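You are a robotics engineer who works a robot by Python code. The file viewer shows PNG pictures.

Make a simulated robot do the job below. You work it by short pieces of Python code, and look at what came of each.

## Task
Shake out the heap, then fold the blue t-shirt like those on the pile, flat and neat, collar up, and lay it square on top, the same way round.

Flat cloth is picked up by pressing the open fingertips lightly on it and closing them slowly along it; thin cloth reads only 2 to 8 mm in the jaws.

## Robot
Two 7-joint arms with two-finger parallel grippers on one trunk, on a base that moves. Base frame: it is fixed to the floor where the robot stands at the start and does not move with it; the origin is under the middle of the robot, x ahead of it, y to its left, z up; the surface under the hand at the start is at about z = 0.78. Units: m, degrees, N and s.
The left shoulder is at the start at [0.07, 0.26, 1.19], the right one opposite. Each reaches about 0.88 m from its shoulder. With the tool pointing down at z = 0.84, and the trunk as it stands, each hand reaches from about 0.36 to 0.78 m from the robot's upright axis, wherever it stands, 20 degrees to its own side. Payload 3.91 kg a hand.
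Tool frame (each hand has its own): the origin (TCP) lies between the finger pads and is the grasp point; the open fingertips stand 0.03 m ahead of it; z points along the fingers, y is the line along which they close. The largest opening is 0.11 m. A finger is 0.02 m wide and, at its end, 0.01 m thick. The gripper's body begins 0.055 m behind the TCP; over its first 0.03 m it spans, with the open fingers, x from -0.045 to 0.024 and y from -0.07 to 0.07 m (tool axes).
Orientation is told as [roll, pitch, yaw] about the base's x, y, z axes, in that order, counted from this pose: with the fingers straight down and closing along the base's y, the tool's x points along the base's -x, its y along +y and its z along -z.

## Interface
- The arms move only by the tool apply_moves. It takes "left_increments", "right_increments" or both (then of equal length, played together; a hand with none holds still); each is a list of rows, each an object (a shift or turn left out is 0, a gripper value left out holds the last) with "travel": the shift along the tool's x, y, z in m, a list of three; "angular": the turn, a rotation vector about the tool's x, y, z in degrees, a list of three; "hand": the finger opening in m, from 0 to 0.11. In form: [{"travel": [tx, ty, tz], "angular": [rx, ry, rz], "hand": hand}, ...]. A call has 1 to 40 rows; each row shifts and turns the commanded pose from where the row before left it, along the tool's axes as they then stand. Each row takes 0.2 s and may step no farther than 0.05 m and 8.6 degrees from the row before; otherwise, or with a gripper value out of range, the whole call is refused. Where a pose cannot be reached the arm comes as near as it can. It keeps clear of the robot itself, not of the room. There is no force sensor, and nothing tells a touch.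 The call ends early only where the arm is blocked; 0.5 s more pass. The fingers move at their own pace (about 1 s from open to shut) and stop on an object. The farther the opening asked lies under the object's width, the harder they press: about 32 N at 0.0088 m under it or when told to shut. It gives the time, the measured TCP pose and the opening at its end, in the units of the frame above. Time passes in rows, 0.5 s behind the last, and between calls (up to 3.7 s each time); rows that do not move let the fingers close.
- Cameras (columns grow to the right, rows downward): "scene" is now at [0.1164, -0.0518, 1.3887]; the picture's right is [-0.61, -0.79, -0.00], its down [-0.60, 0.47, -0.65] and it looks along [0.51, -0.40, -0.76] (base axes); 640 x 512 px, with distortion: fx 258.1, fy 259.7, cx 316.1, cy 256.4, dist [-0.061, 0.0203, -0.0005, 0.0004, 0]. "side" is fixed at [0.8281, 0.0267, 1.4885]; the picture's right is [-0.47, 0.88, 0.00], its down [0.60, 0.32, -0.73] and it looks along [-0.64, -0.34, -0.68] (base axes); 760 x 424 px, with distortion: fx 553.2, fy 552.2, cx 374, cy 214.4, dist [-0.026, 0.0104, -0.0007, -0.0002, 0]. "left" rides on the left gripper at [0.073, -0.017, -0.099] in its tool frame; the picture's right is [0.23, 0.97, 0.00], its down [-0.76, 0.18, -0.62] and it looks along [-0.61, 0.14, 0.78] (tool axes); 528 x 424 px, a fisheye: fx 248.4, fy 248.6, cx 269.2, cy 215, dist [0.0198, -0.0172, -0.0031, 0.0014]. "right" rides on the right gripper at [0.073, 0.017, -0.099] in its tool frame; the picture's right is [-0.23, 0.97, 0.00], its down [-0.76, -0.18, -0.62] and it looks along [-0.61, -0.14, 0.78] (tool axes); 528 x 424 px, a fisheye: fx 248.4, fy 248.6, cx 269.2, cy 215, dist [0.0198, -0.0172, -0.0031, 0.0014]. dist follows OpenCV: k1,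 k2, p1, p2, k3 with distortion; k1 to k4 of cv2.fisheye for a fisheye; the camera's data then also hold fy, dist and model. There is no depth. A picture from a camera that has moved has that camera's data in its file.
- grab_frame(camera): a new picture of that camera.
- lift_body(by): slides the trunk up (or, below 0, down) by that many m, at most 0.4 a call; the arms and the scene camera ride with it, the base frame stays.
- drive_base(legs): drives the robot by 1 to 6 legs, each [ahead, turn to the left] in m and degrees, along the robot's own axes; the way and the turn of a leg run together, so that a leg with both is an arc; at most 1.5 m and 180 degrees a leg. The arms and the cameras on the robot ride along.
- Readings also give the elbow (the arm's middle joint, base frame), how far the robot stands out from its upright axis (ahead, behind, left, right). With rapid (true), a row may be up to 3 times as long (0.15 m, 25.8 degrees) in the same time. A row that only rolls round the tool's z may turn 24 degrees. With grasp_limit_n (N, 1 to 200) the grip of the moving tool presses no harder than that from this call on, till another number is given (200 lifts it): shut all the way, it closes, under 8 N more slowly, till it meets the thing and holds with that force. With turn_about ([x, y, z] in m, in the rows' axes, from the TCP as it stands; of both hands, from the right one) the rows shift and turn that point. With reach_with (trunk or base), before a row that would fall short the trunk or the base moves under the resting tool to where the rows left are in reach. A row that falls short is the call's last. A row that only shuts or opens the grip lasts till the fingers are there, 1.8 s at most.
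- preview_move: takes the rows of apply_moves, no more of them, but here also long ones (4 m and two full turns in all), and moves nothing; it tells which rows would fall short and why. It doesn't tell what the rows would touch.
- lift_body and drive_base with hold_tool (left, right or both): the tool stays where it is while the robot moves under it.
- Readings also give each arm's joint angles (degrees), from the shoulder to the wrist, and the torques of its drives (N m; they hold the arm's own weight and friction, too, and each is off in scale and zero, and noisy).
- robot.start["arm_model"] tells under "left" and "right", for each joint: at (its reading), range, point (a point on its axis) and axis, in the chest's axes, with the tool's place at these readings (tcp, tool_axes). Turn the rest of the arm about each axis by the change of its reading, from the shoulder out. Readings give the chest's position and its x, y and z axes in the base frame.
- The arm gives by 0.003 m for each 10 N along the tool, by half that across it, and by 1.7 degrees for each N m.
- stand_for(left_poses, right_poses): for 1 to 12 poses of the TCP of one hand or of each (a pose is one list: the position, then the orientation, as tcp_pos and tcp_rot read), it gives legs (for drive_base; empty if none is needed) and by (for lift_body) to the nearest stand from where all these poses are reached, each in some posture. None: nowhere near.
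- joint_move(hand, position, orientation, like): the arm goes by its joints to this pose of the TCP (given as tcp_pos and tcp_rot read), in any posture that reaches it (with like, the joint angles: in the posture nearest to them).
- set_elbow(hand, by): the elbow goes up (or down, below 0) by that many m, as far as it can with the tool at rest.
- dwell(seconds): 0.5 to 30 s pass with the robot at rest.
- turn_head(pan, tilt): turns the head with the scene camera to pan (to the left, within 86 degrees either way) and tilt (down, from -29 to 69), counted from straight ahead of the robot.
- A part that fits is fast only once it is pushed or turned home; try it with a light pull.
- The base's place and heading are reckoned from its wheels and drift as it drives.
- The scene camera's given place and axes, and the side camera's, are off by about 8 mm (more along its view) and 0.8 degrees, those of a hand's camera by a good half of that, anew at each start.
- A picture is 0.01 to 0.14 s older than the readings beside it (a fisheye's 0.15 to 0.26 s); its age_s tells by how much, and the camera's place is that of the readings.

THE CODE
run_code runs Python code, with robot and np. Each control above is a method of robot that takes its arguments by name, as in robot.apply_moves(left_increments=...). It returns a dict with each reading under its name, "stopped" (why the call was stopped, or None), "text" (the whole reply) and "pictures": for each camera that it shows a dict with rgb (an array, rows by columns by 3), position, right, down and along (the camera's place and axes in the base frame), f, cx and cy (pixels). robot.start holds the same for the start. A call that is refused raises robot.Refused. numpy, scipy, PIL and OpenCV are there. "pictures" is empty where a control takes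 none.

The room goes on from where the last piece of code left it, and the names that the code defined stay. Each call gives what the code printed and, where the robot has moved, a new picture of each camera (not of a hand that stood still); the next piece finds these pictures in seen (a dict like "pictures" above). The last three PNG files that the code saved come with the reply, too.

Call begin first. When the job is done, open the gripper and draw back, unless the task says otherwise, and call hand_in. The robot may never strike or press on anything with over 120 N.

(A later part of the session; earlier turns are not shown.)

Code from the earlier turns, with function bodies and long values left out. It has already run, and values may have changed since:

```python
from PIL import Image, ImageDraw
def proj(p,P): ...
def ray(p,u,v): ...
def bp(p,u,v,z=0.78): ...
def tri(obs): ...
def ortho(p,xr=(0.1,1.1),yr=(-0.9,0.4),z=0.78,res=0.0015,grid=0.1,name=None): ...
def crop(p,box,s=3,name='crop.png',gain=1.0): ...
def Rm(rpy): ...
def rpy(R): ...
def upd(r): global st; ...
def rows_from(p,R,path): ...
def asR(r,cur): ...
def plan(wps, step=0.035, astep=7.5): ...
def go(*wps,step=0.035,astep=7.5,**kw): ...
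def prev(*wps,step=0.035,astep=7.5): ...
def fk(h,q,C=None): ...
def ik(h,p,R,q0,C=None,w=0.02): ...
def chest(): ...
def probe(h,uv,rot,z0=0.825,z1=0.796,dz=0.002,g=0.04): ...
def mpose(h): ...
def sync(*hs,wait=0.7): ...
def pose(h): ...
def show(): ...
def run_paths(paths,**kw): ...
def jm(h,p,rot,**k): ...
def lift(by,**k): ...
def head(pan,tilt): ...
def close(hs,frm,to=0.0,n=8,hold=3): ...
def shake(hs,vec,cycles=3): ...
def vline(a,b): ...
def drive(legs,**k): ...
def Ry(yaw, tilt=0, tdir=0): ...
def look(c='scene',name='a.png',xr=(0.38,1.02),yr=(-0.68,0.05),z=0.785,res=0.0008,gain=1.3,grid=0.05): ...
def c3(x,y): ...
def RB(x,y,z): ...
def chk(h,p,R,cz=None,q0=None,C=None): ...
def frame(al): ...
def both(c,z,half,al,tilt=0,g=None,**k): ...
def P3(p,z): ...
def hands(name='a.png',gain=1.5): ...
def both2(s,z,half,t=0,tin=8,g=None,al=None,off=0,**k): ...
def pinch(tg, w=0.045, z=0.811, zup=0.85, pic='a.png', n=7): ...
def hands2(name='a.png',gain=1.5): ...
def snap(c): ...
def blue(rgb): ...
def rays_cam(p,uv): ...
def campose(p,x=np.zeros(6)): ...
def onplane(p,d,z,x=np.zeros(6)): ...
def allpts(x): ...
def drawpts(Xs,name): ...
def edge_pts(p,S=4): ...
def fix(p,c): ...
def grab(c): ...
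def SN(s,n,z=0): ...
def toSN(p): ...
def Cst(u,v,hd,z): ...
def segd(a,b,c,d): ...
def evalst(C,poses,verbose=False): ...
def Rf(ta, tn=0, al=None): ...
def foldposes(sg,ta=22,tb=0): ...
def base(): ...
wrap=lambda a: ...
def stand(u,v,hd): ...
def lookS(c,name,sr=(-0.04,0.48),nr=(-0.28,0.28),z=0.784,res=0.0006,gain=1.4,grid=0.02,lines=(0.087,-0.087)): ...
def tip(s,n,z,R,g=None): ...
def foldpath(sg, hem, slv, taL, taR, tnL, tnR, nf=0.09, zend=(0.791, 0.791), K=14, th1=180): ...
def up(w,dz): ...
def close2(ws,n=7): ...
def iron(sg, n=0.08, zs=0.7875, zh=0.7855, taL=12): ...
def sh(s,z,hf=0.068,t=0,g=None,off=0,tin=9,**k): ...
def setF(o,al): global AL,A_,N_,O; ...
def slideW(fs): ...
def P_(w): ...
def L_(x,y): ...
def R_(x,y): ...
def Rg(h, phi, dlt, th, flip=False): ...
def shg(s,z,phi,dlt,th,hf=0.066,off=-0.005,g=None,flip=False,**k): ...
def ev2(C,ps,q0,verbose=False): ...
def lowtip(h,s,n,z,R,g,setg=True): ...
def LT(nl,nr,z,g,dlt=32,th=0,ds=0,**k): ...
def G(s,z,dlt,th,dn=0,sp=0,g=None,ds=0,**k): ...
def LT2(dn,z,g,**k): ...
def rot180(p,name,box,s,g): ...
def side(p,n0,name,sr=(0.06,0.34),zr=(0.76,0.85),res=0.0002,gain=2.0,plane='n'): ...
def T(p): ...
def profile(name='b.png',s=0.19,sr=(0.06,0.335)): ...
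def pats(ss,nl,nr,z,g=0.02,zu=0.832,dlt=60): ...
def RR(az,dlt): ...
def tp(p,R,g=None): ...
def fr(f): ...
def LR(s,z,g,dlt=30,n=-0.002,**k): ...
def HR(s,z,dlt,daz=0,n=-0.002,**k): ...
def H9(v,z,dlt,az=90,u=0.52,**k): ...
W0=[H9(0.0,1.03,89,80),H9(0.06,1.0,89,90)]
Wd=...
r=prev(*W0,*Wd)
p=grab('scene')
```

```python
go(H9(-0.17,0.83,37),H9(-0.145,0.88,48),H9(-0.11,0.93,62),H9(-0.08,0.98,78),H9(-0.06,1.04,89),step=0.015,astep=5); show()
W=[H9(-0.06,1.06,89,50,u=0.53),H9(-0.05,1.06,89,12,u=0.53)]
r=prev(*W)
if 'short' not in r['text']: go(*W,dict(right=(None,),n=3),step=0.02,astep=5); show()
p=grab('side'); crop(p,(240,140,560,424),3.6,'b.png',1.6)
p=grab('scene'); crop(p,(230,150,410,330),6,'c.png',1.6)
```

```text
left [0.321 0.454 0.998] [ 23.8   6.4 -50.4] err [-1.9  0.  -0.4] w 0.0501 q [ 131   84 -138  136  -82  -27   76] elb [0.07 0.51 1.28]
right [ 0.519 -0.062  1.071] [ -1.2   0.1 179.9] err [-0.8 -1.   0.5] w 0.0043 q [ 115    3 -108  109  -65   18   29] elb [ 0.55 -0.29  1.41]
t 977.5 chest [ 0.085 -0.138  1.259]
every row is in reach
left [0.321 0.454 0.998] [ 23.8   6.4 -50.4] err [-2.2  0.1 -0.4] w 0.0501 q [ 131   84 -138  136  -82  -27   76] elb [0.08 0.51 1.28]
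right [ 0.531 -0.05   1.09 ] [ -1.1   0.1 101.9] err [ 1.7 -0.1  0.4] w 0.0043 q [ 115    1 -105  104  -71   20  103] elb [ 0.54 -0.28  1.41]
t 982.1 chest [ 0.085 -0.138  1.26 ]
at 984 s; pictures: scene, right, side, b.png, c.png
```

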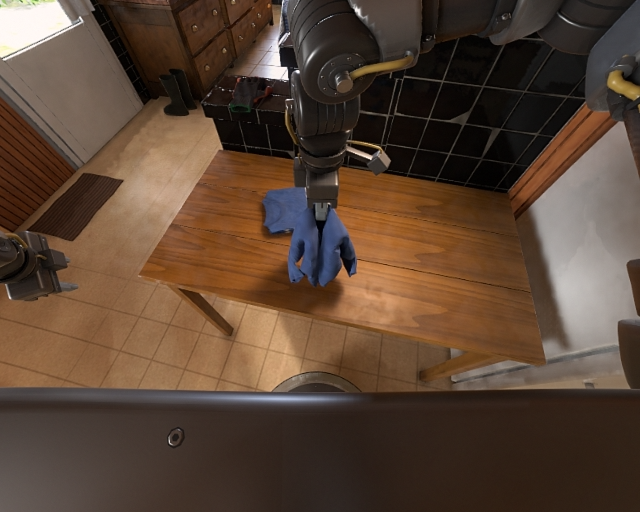

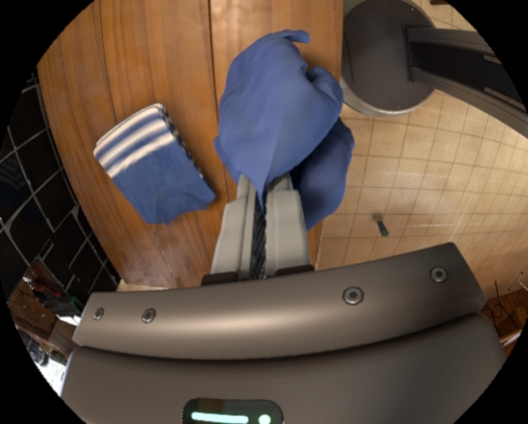

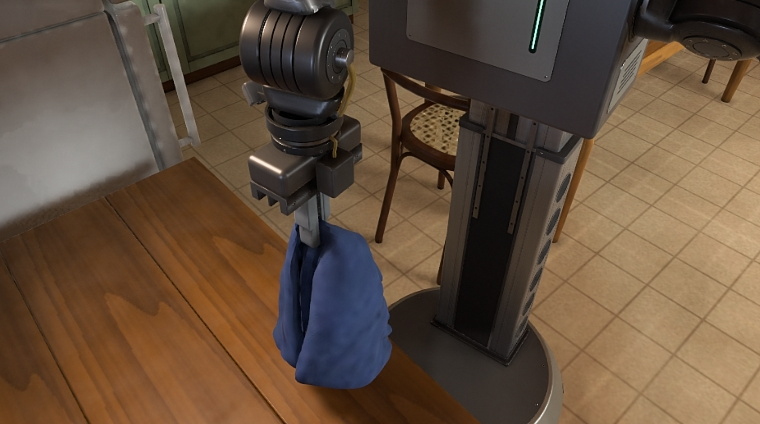

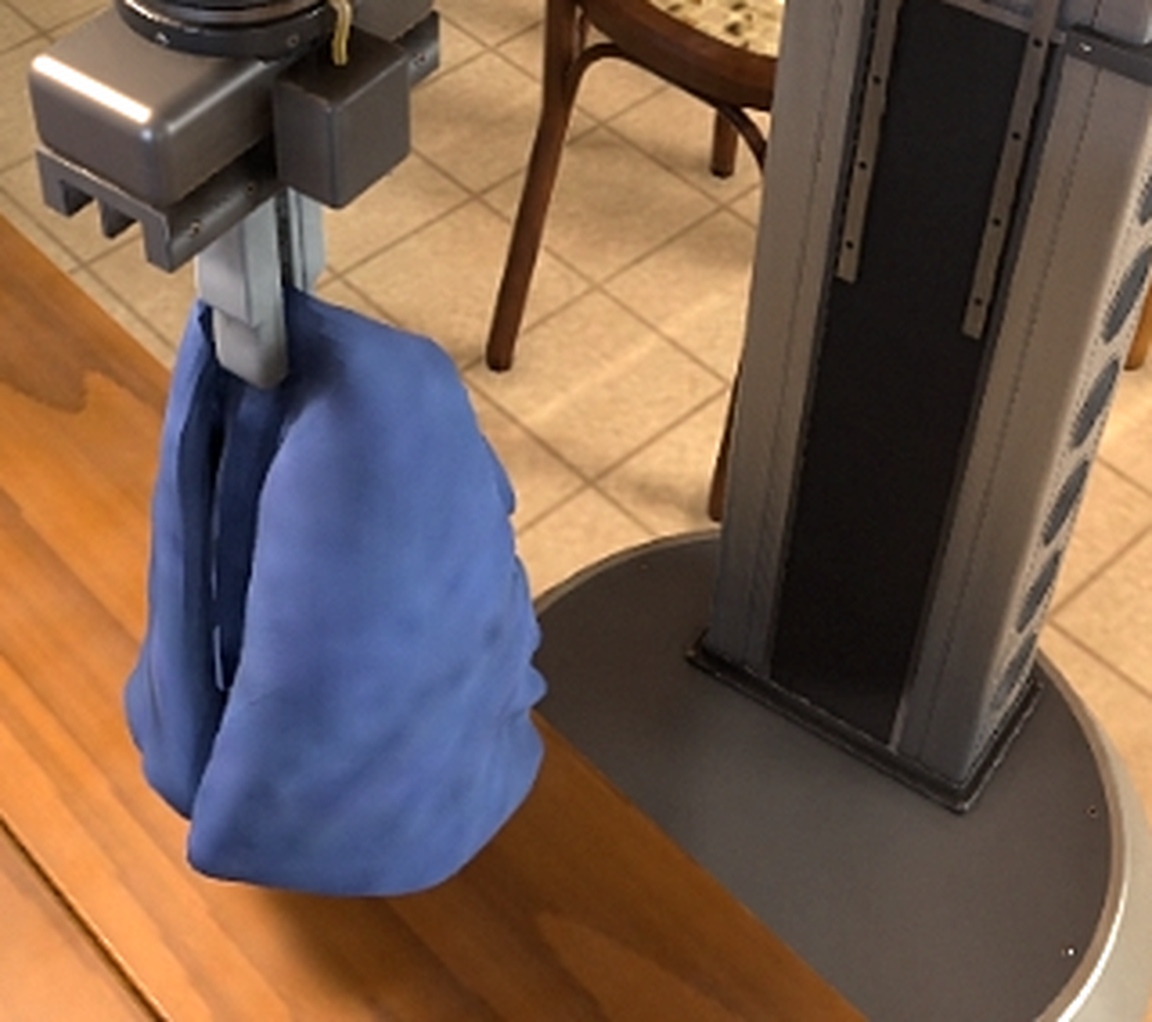

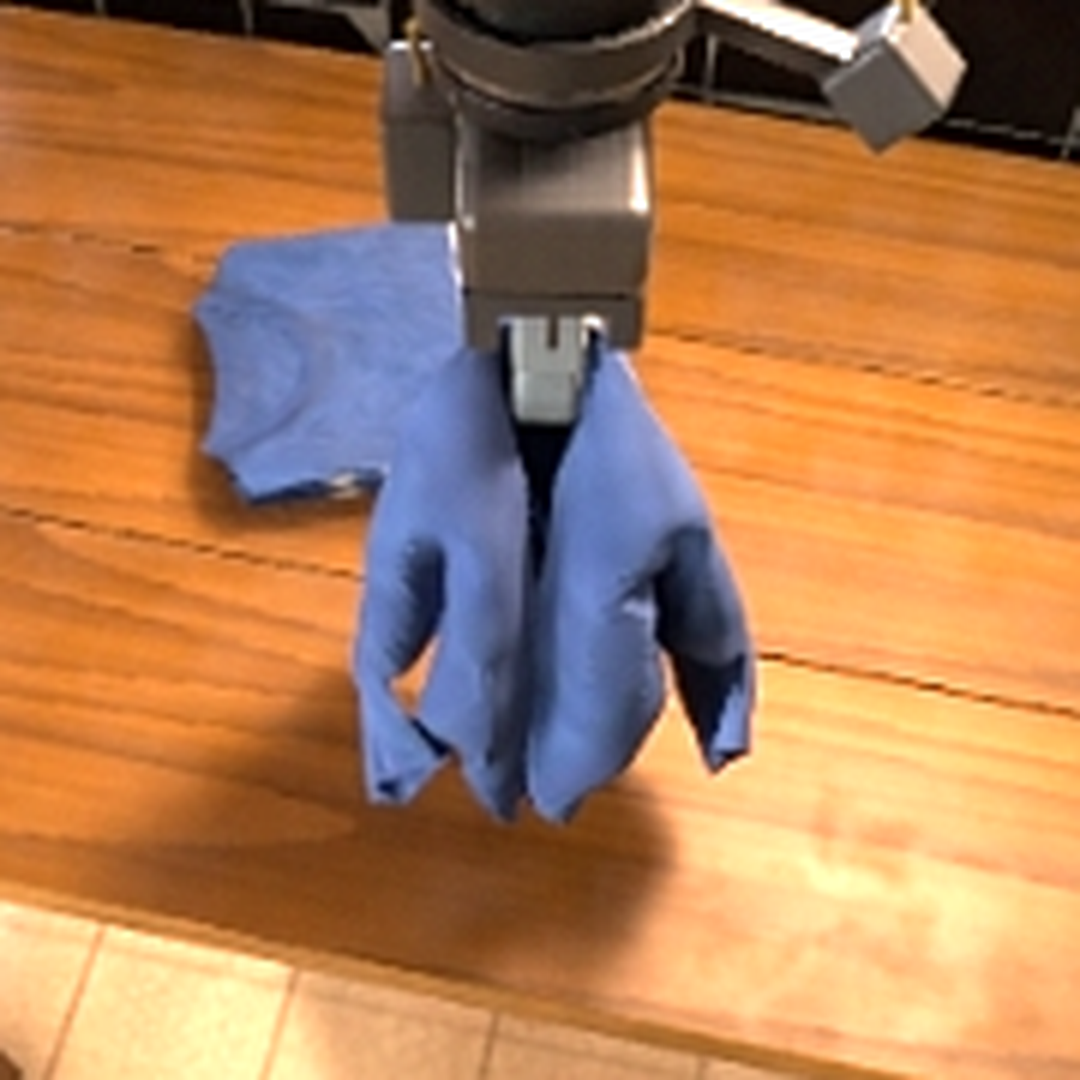

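```python
setF([0.53,-0.05],12.0)
W=[dict(left=(SN(-0.05,0.36,1.03),Rg('left',90,75,90),0.06)),dict(left=tip(-0.04,0.17,1.03,Rg('left',90,30,90),0.06))]
r=prev(*W)
if 'short' not in r['text']: go(*W,dict(left=(None,),n=2)); show()
a=grab('left'); Image.fromarray(np.clip(a['rgb']*1.7,0,255).astype(np.uint8)).resize((1320,1060),Image.LANCZOS).save('a.png')
p=grab('scene'); crop(p,(260,180,380,310),8,'b.png',1.7)
b=grab('right'); crop(b,(190,10,380,250),4.5,'c.png',1.7)
```

```text
every row is in reach
left [0.449 0.134 1.044] [  0.  -60.  -77.9] err [-1.3  0.4 -0.8] w 0.06 q [  93   64 -114  124  -20   21   63] elb [0.22 0.49 1.27]
right [ 0.531 -0.05   1.09 ] [ -1.1   0.1 101.9] err [ 1.9 -0.3  0.3] w 0.0043 q [ 115    1 -106  104  -70   19  104] elb [ 0.54 -0.28  1.42]
t 988.3 chest [ 0.085 -0.139  1.269]
at 989 s; pictures: scene, left, side, a.png, b.png, c.png
```

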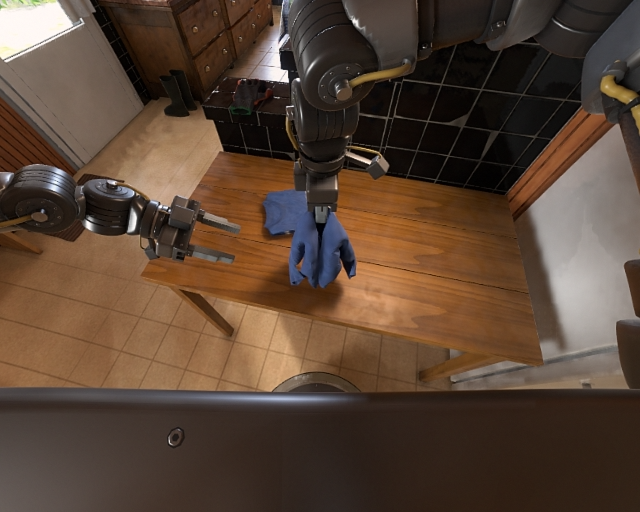

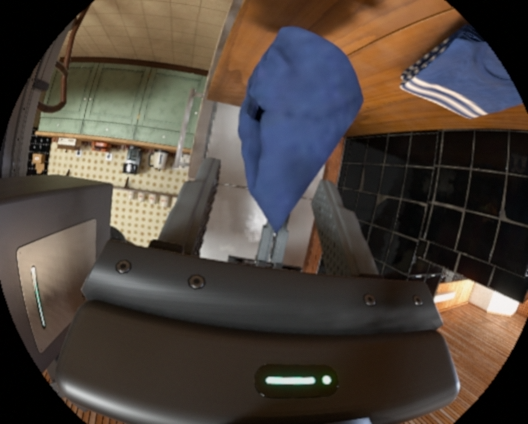

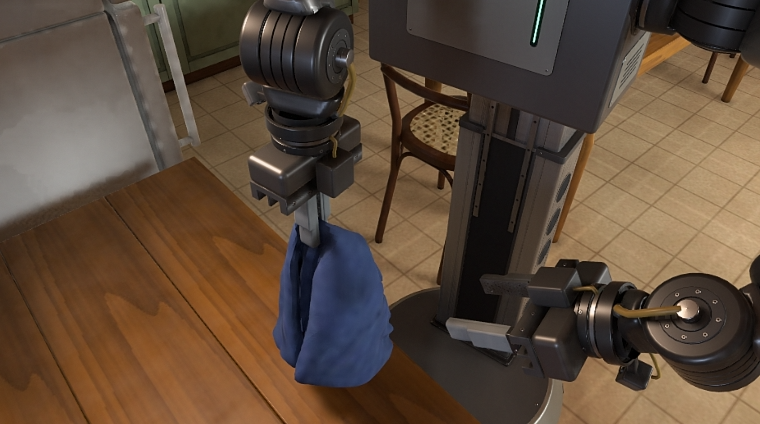

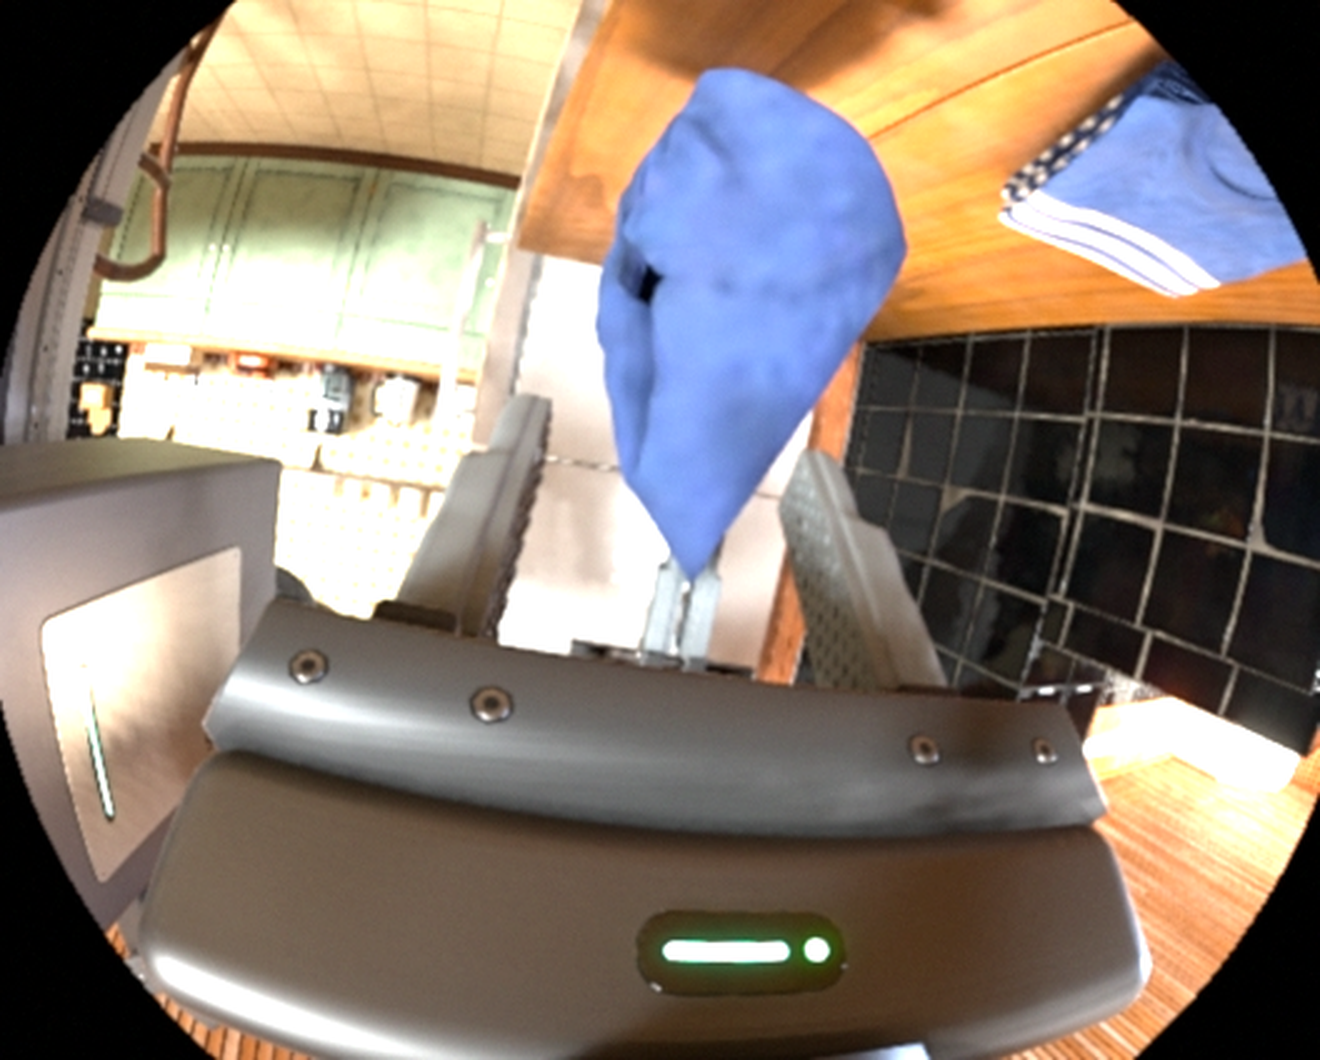

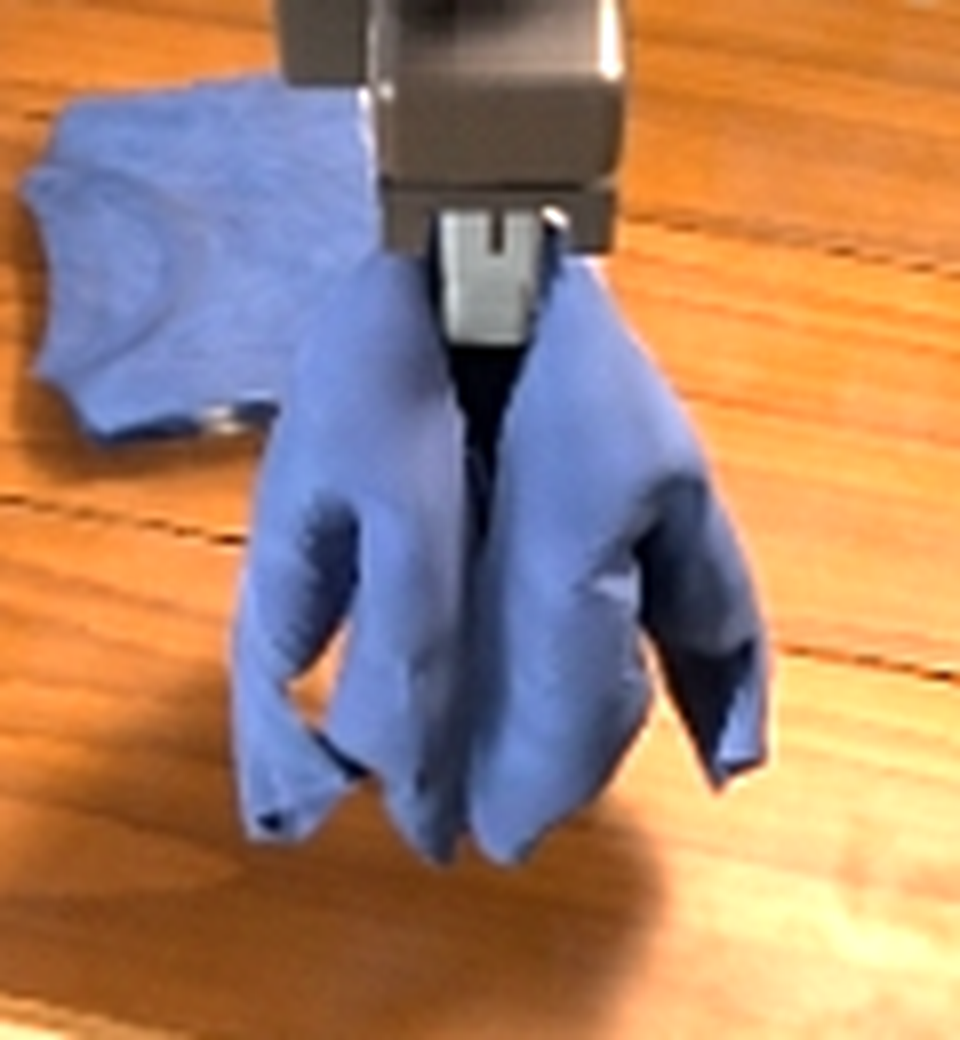

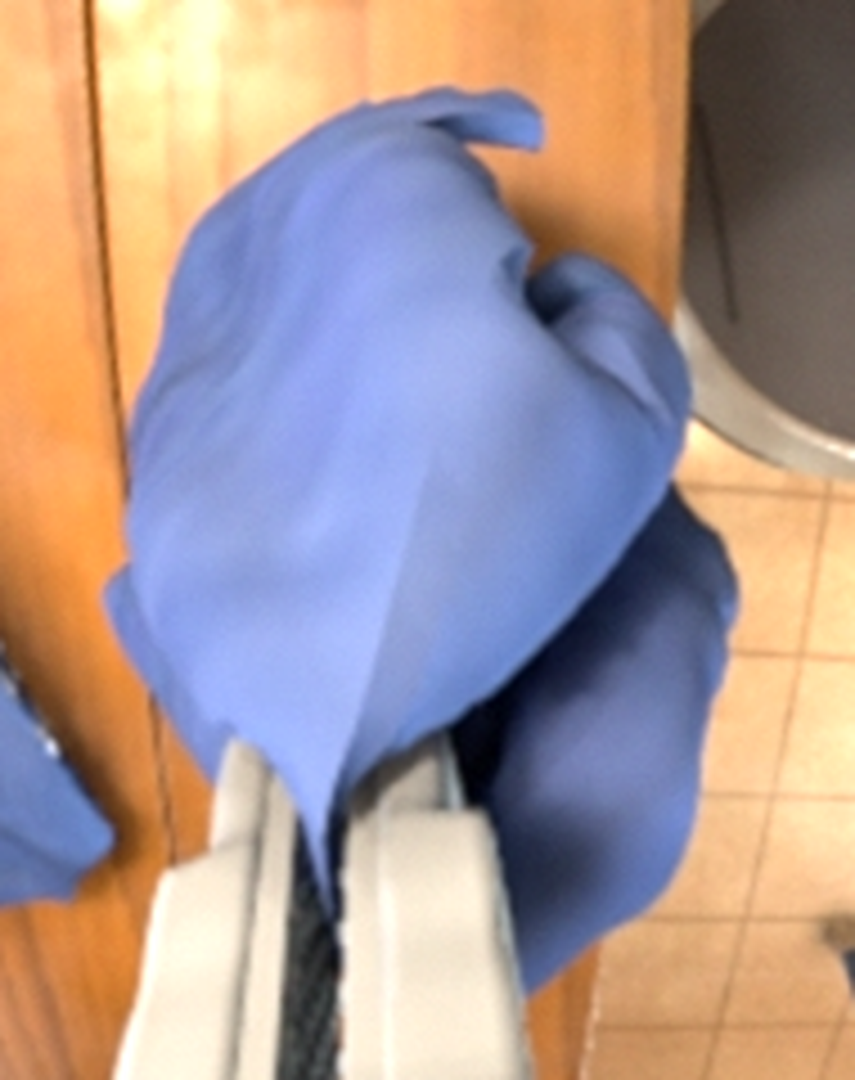

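```python
print(tri([(p,260+335/8,180+505/8),(a,650/2.5,345/2.5)]))
go(H9(-0.05,1.06,89,-33,u=0.53),dict(right=(None,),n=4),astep=4)
go(dict(left=tip(0.0,0.13,1.03,Rg('left',90,30,90),0.06)),dict(left=(None,),n=3)); show()
a=grab('left'); crop(a,(170,0,390,260),4.5,'a.png',1.7)
p=grab('scene'); crop(p,(250,180,380,310),8,'b.png',1.7)
q=grab('side'); crop(q,(250,190,470,410),4.5,'c.png',1.7)
```

```text
(array([ 0.489, -0.018,  0.99 ]), [array([-0.3,  7.1]), array([9.4, 9.4])])
left [0.496 0.101 1.044] [  0.  -60.  -77.9] err [-1.2 -1.5 -0.8] w 0.06 q [  91   55 -110  118  -19   19   67] elb [0.27 0.47 1.26]
right [ 0.53  -0.05   1.089] [-1.2  0.1 57.2] err [ 0.3 -0.6 -0.6] w 0.0043 q [ 114    1 -104  103  -72   19  148] elb [ 0.55 -0.28  1.41]
t 994.4 chest [ 0.084 -0.138  1.268]
at 996 s; pictures: scene, right, left, side, a.png, b.png, c.png
```

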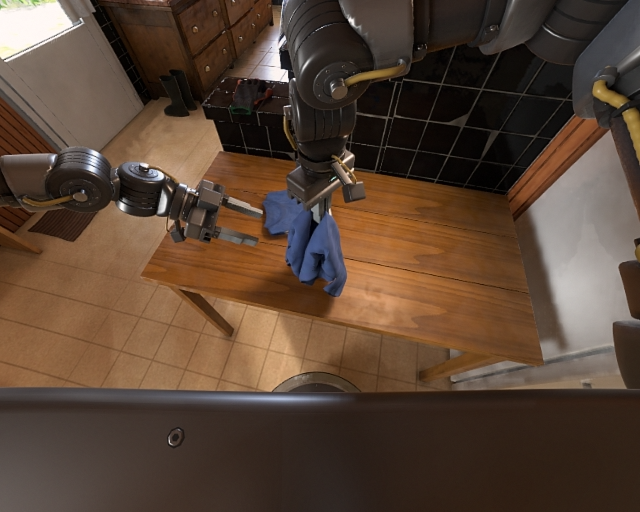

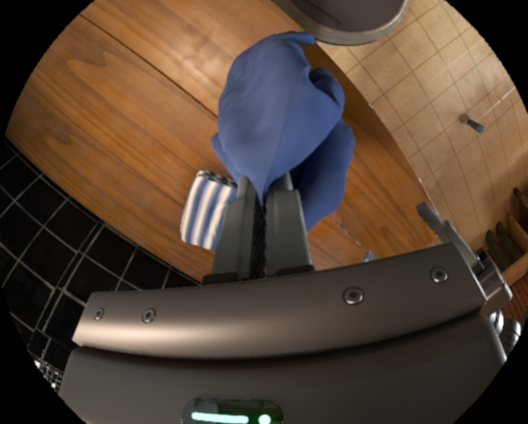

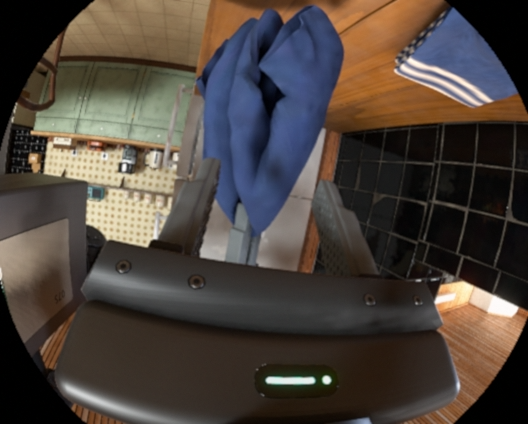

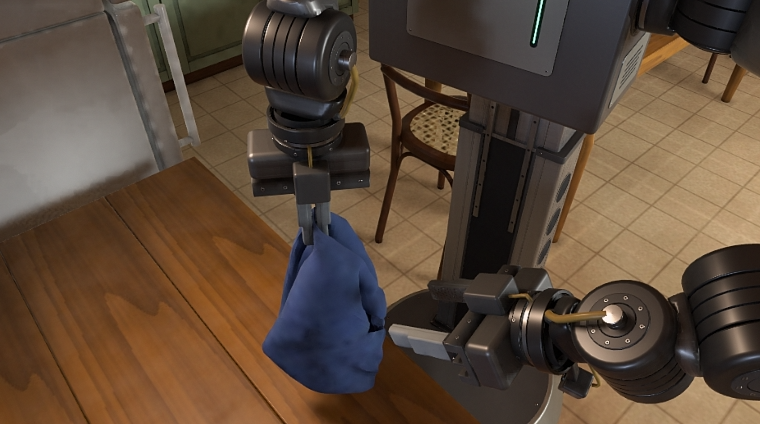

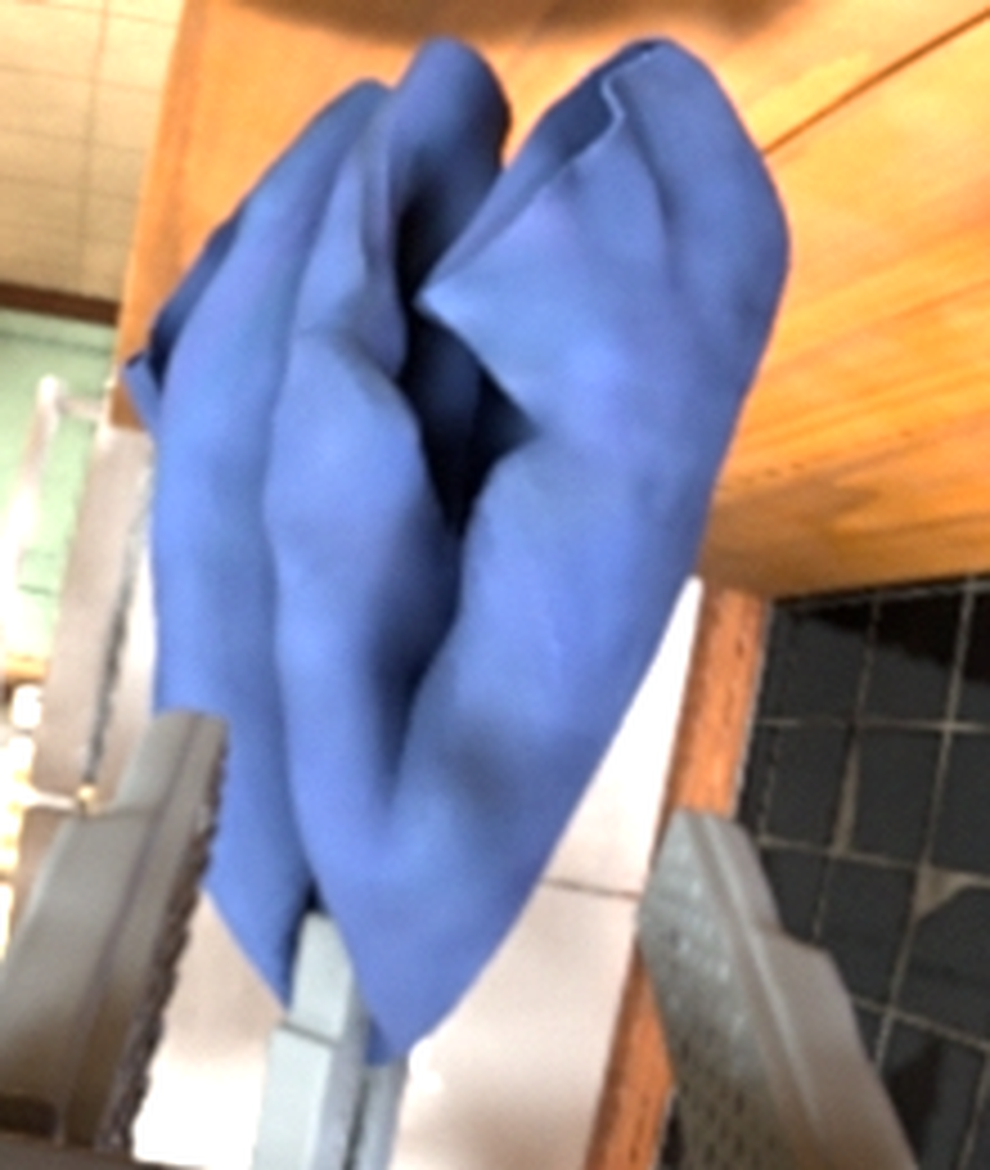

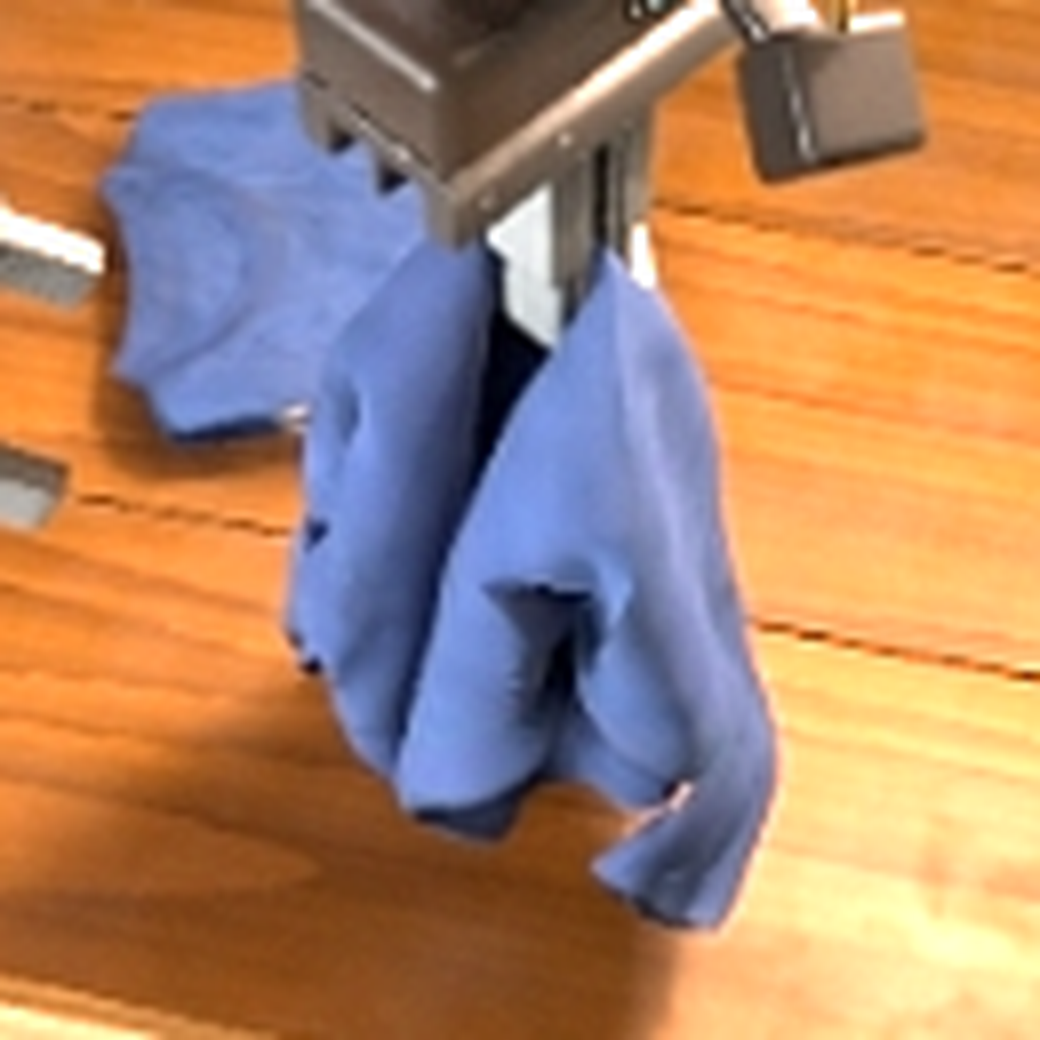

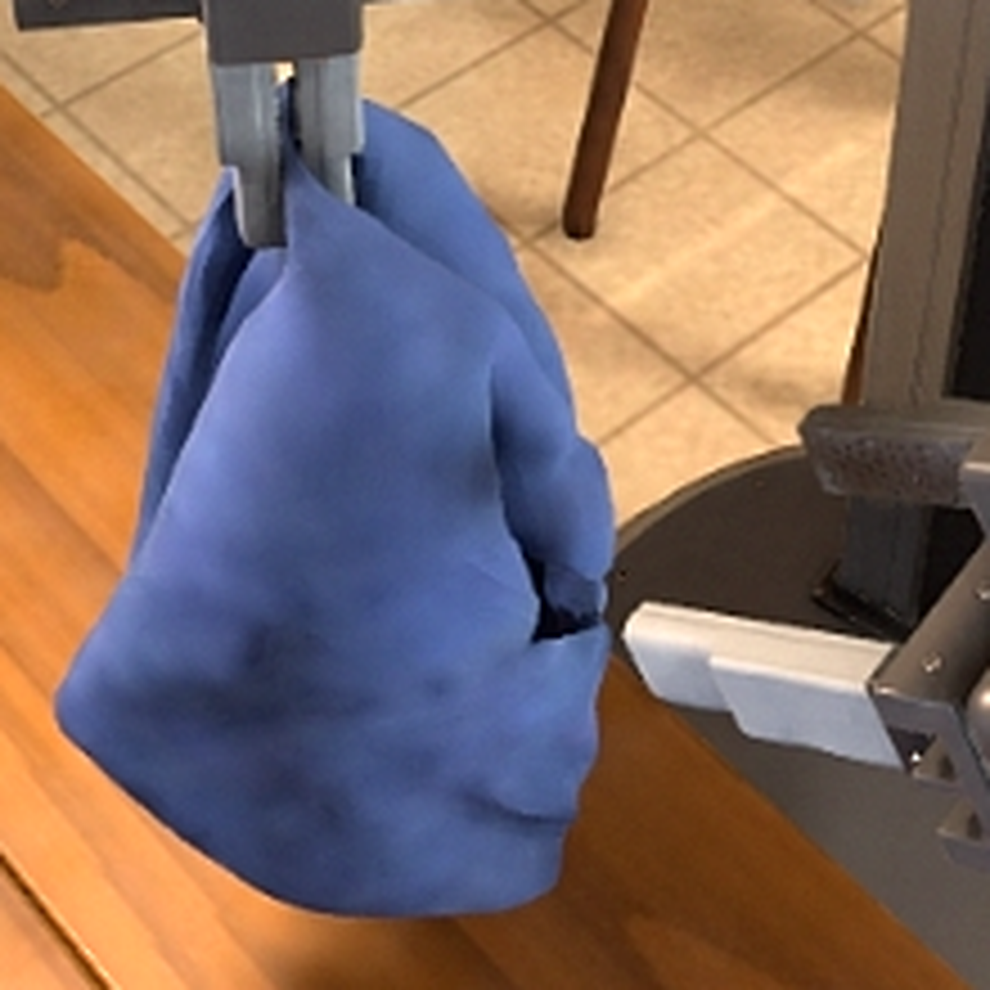

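```python
go(dict(left=tip(0.025,0.125,0.985,Rg('left',90,12,90),0.06)),dict(left=(None,),n=3)); a1=grab('left')
go(dict(left=tip(-0.03,0.125,0.985,Rg('left',90,12,90),0.06)),dict(left=(None,),n=3)); a2=grab('left'); show()
def up180(p,box,s,name,g=1.7):
    im=Image.fromarray(np.clip(p['rgb']*g,0,255).astype(np.uint8)).crop(box); im=im.resize((int(im.width*s),int(im.height*s)),Image.LANCZOS).rotate(180); im.save(name)
    return lambda x,y:(p,box[2]-x/s,box[3]-y/s)
f1=up180(a1,(130,0,370,260),4,'a.png'); f2=up180(a2,(190,0,430,260),4,'b.png')
```

```text
left [0.468 0.094 0.99 ] [  0.1 -78.1 -78. ] err [-0.1 -1.  -1. ] w 0.06 q [  70   57 -108  113    0   29   55] elb [0.24 0.47 1.18]
right [ 0.53  -0.05   1.089] [-1.2  0.1 57.2] err [ 0.  -0.4 -0.5] w 0.0043 q [ 114    1 -104  103  -72   19  148] elb [ 0.55 -0.28  1.41]
t 999.6 chest [ 0.084 -0.138  1.268]
at 1000 s; pictures: scene, left, side, a.png, b.png
```

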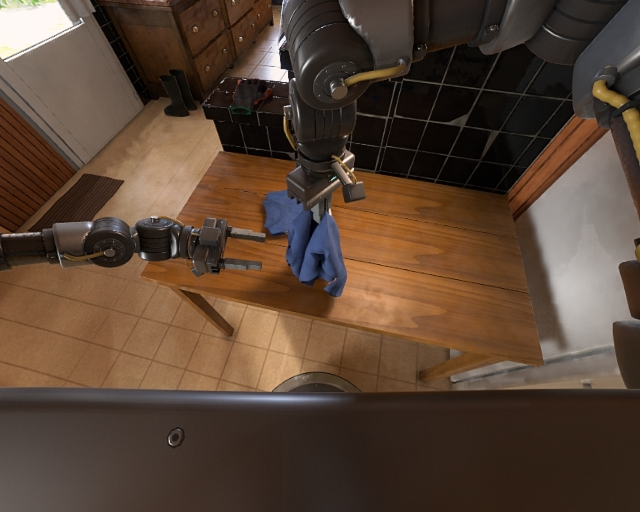

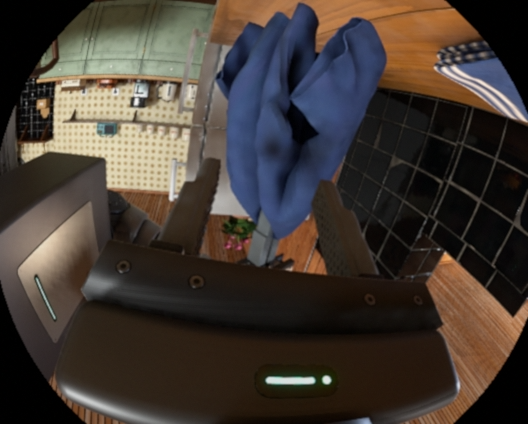

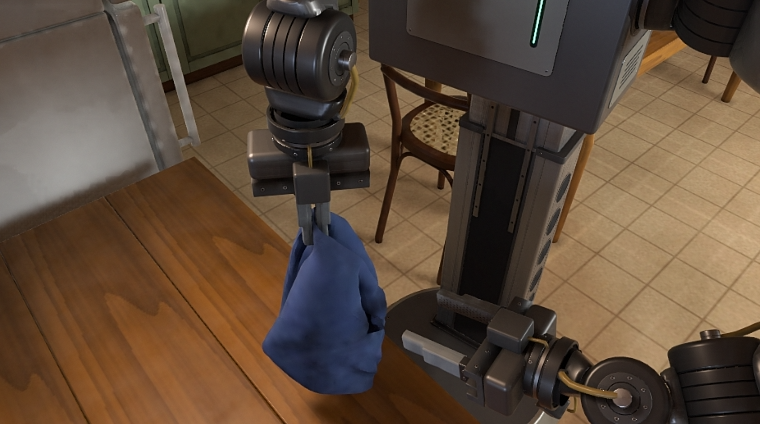

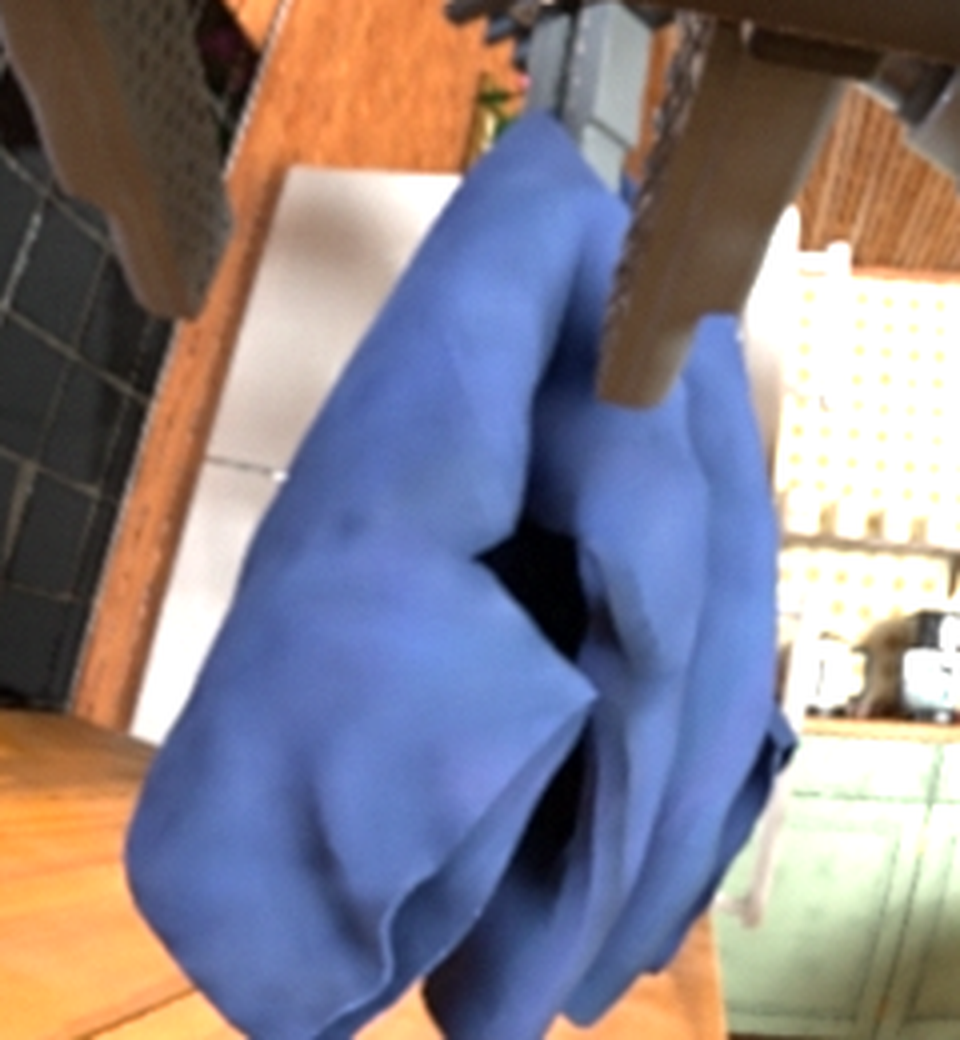

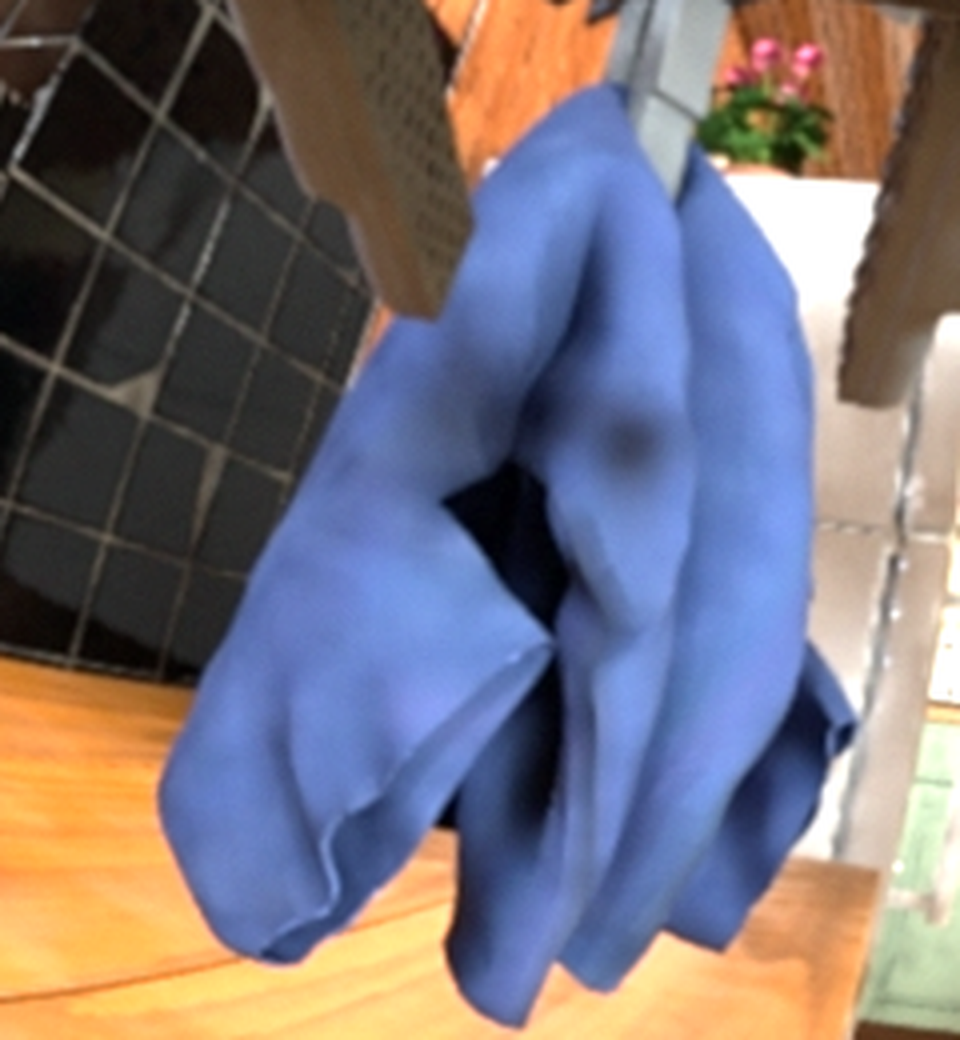

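```python
for nm,u,v in [('top',(545,115),(612,85)),('groove top',(590,200),(603,175)),('groove end',(520,520),(510,462)),('notch',(475,555),(442,502)),('cuff corner',(597,695),(553,643)),('kink',(388,920),(328,835)),('far bulge',(127,850),(160,795))]:
    P,e=tri([f1(*u),f2(*v)]); print(nm,np.round(toSN(P),3),round(P[2],3),np.round(e,1).tolist())
```

```text
top [0.008 0.021] 1.084 [[0.0, -0.1], [0.0, 0.1]]
groove top [-0.007  0.069] 1.034 [[0.2, -2.1], [-0.2, 2.1]]
groove end [-0.003  0.069] 0.964 [[-0.1, 0.3], [0.1, -0.3]]
notch [0.004 0.084] 0.953 [[0.3, -1.5], [-0.3, 1.5]]
cuff corner [-0.023  0.083] 0.932 [[0.2, -0.9], [-0.2, 0.9]]
kink [0.004 0.098] 0.887 [[0.1, -0.5], [-0.1, 0.5]]
far bulge [0.063 0.048] 0.869 [[0.6, -3.7], [-0.8, 3.4]]
at 1000 s; pictures: none, as the robot has not moved
```

```python
go(dict(left=tip(-0.03,0.22,1.0,Rg('left',90,40,90),0.06)),dict(left=(RB(0.45,0.28,1.03),Ry(12-90),0.06)))
go(dict(right=tp([0.52,-0.12,1.05],RR(12,89))),astep=4,step=0.02)
drive([[0,-22]]); show(); print(base())
W=[dict(right=tp([0.47,-0.29,1.03],RR(0,89))),dict(right=tp([0.47,-0.29,0.995],RR(0,90))),dict(right=tp([0.53,-0.29,0.975],RR(0,92))),dict(right=tp([0.62,-0.29,0.93],RR(0,98))),dict(right=tp([0.69,-0.29,0.86],RR(0,100))),dict(right=tp([0.715,-0.29,0.82],RR(0,100)))]
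r=prev(*W)
if 'short' not in r['text']:
    go(*W,dict(right=(None,),n=2),step=0.014,astep=4); show()
p=grab('side'); crop(p,(60,170,400,424),3.6,'b.png',1.6)
look('scene','c.png',xr=(0.40,0.80),yr=(-0.5,-0.08),res=0.0005,z=0.795,grid=0.02);
```

```text
left [0.574 0.06  1.029] [   0.2   -0.3 -100.5] err [0. 0. 0.] w 0.06 q [ 113   41 -117  123  -71    8   78] elb [0.52 0.28 1.37]
right [ 0.494 -0.287  1.079] [-0.9 -0.1 79.8] err [0. 0. 0.] w 0.0043 q [ 118   10 -110  119  -64   17  108] elb [ 0.43 -0.5   1.43]
t 1010.2 chest [ 0.085 -0.139  1.26 ]
(np.float64(0.08263634267970318), np.float64(-0.13821286072042166), -10.100000000000001)
right hand would fall short: row 11, 12, 13 (row 11: joint 3 at its end (1 is at the shoulder); short by 0.009 m and 0.0 degrees; another posture of the arm reaches the last pose; with reach_with the robot looks for a place from which the rows are in reach)
at 1012 s; pictures: scene, right, left, side, b.png, c.png
```

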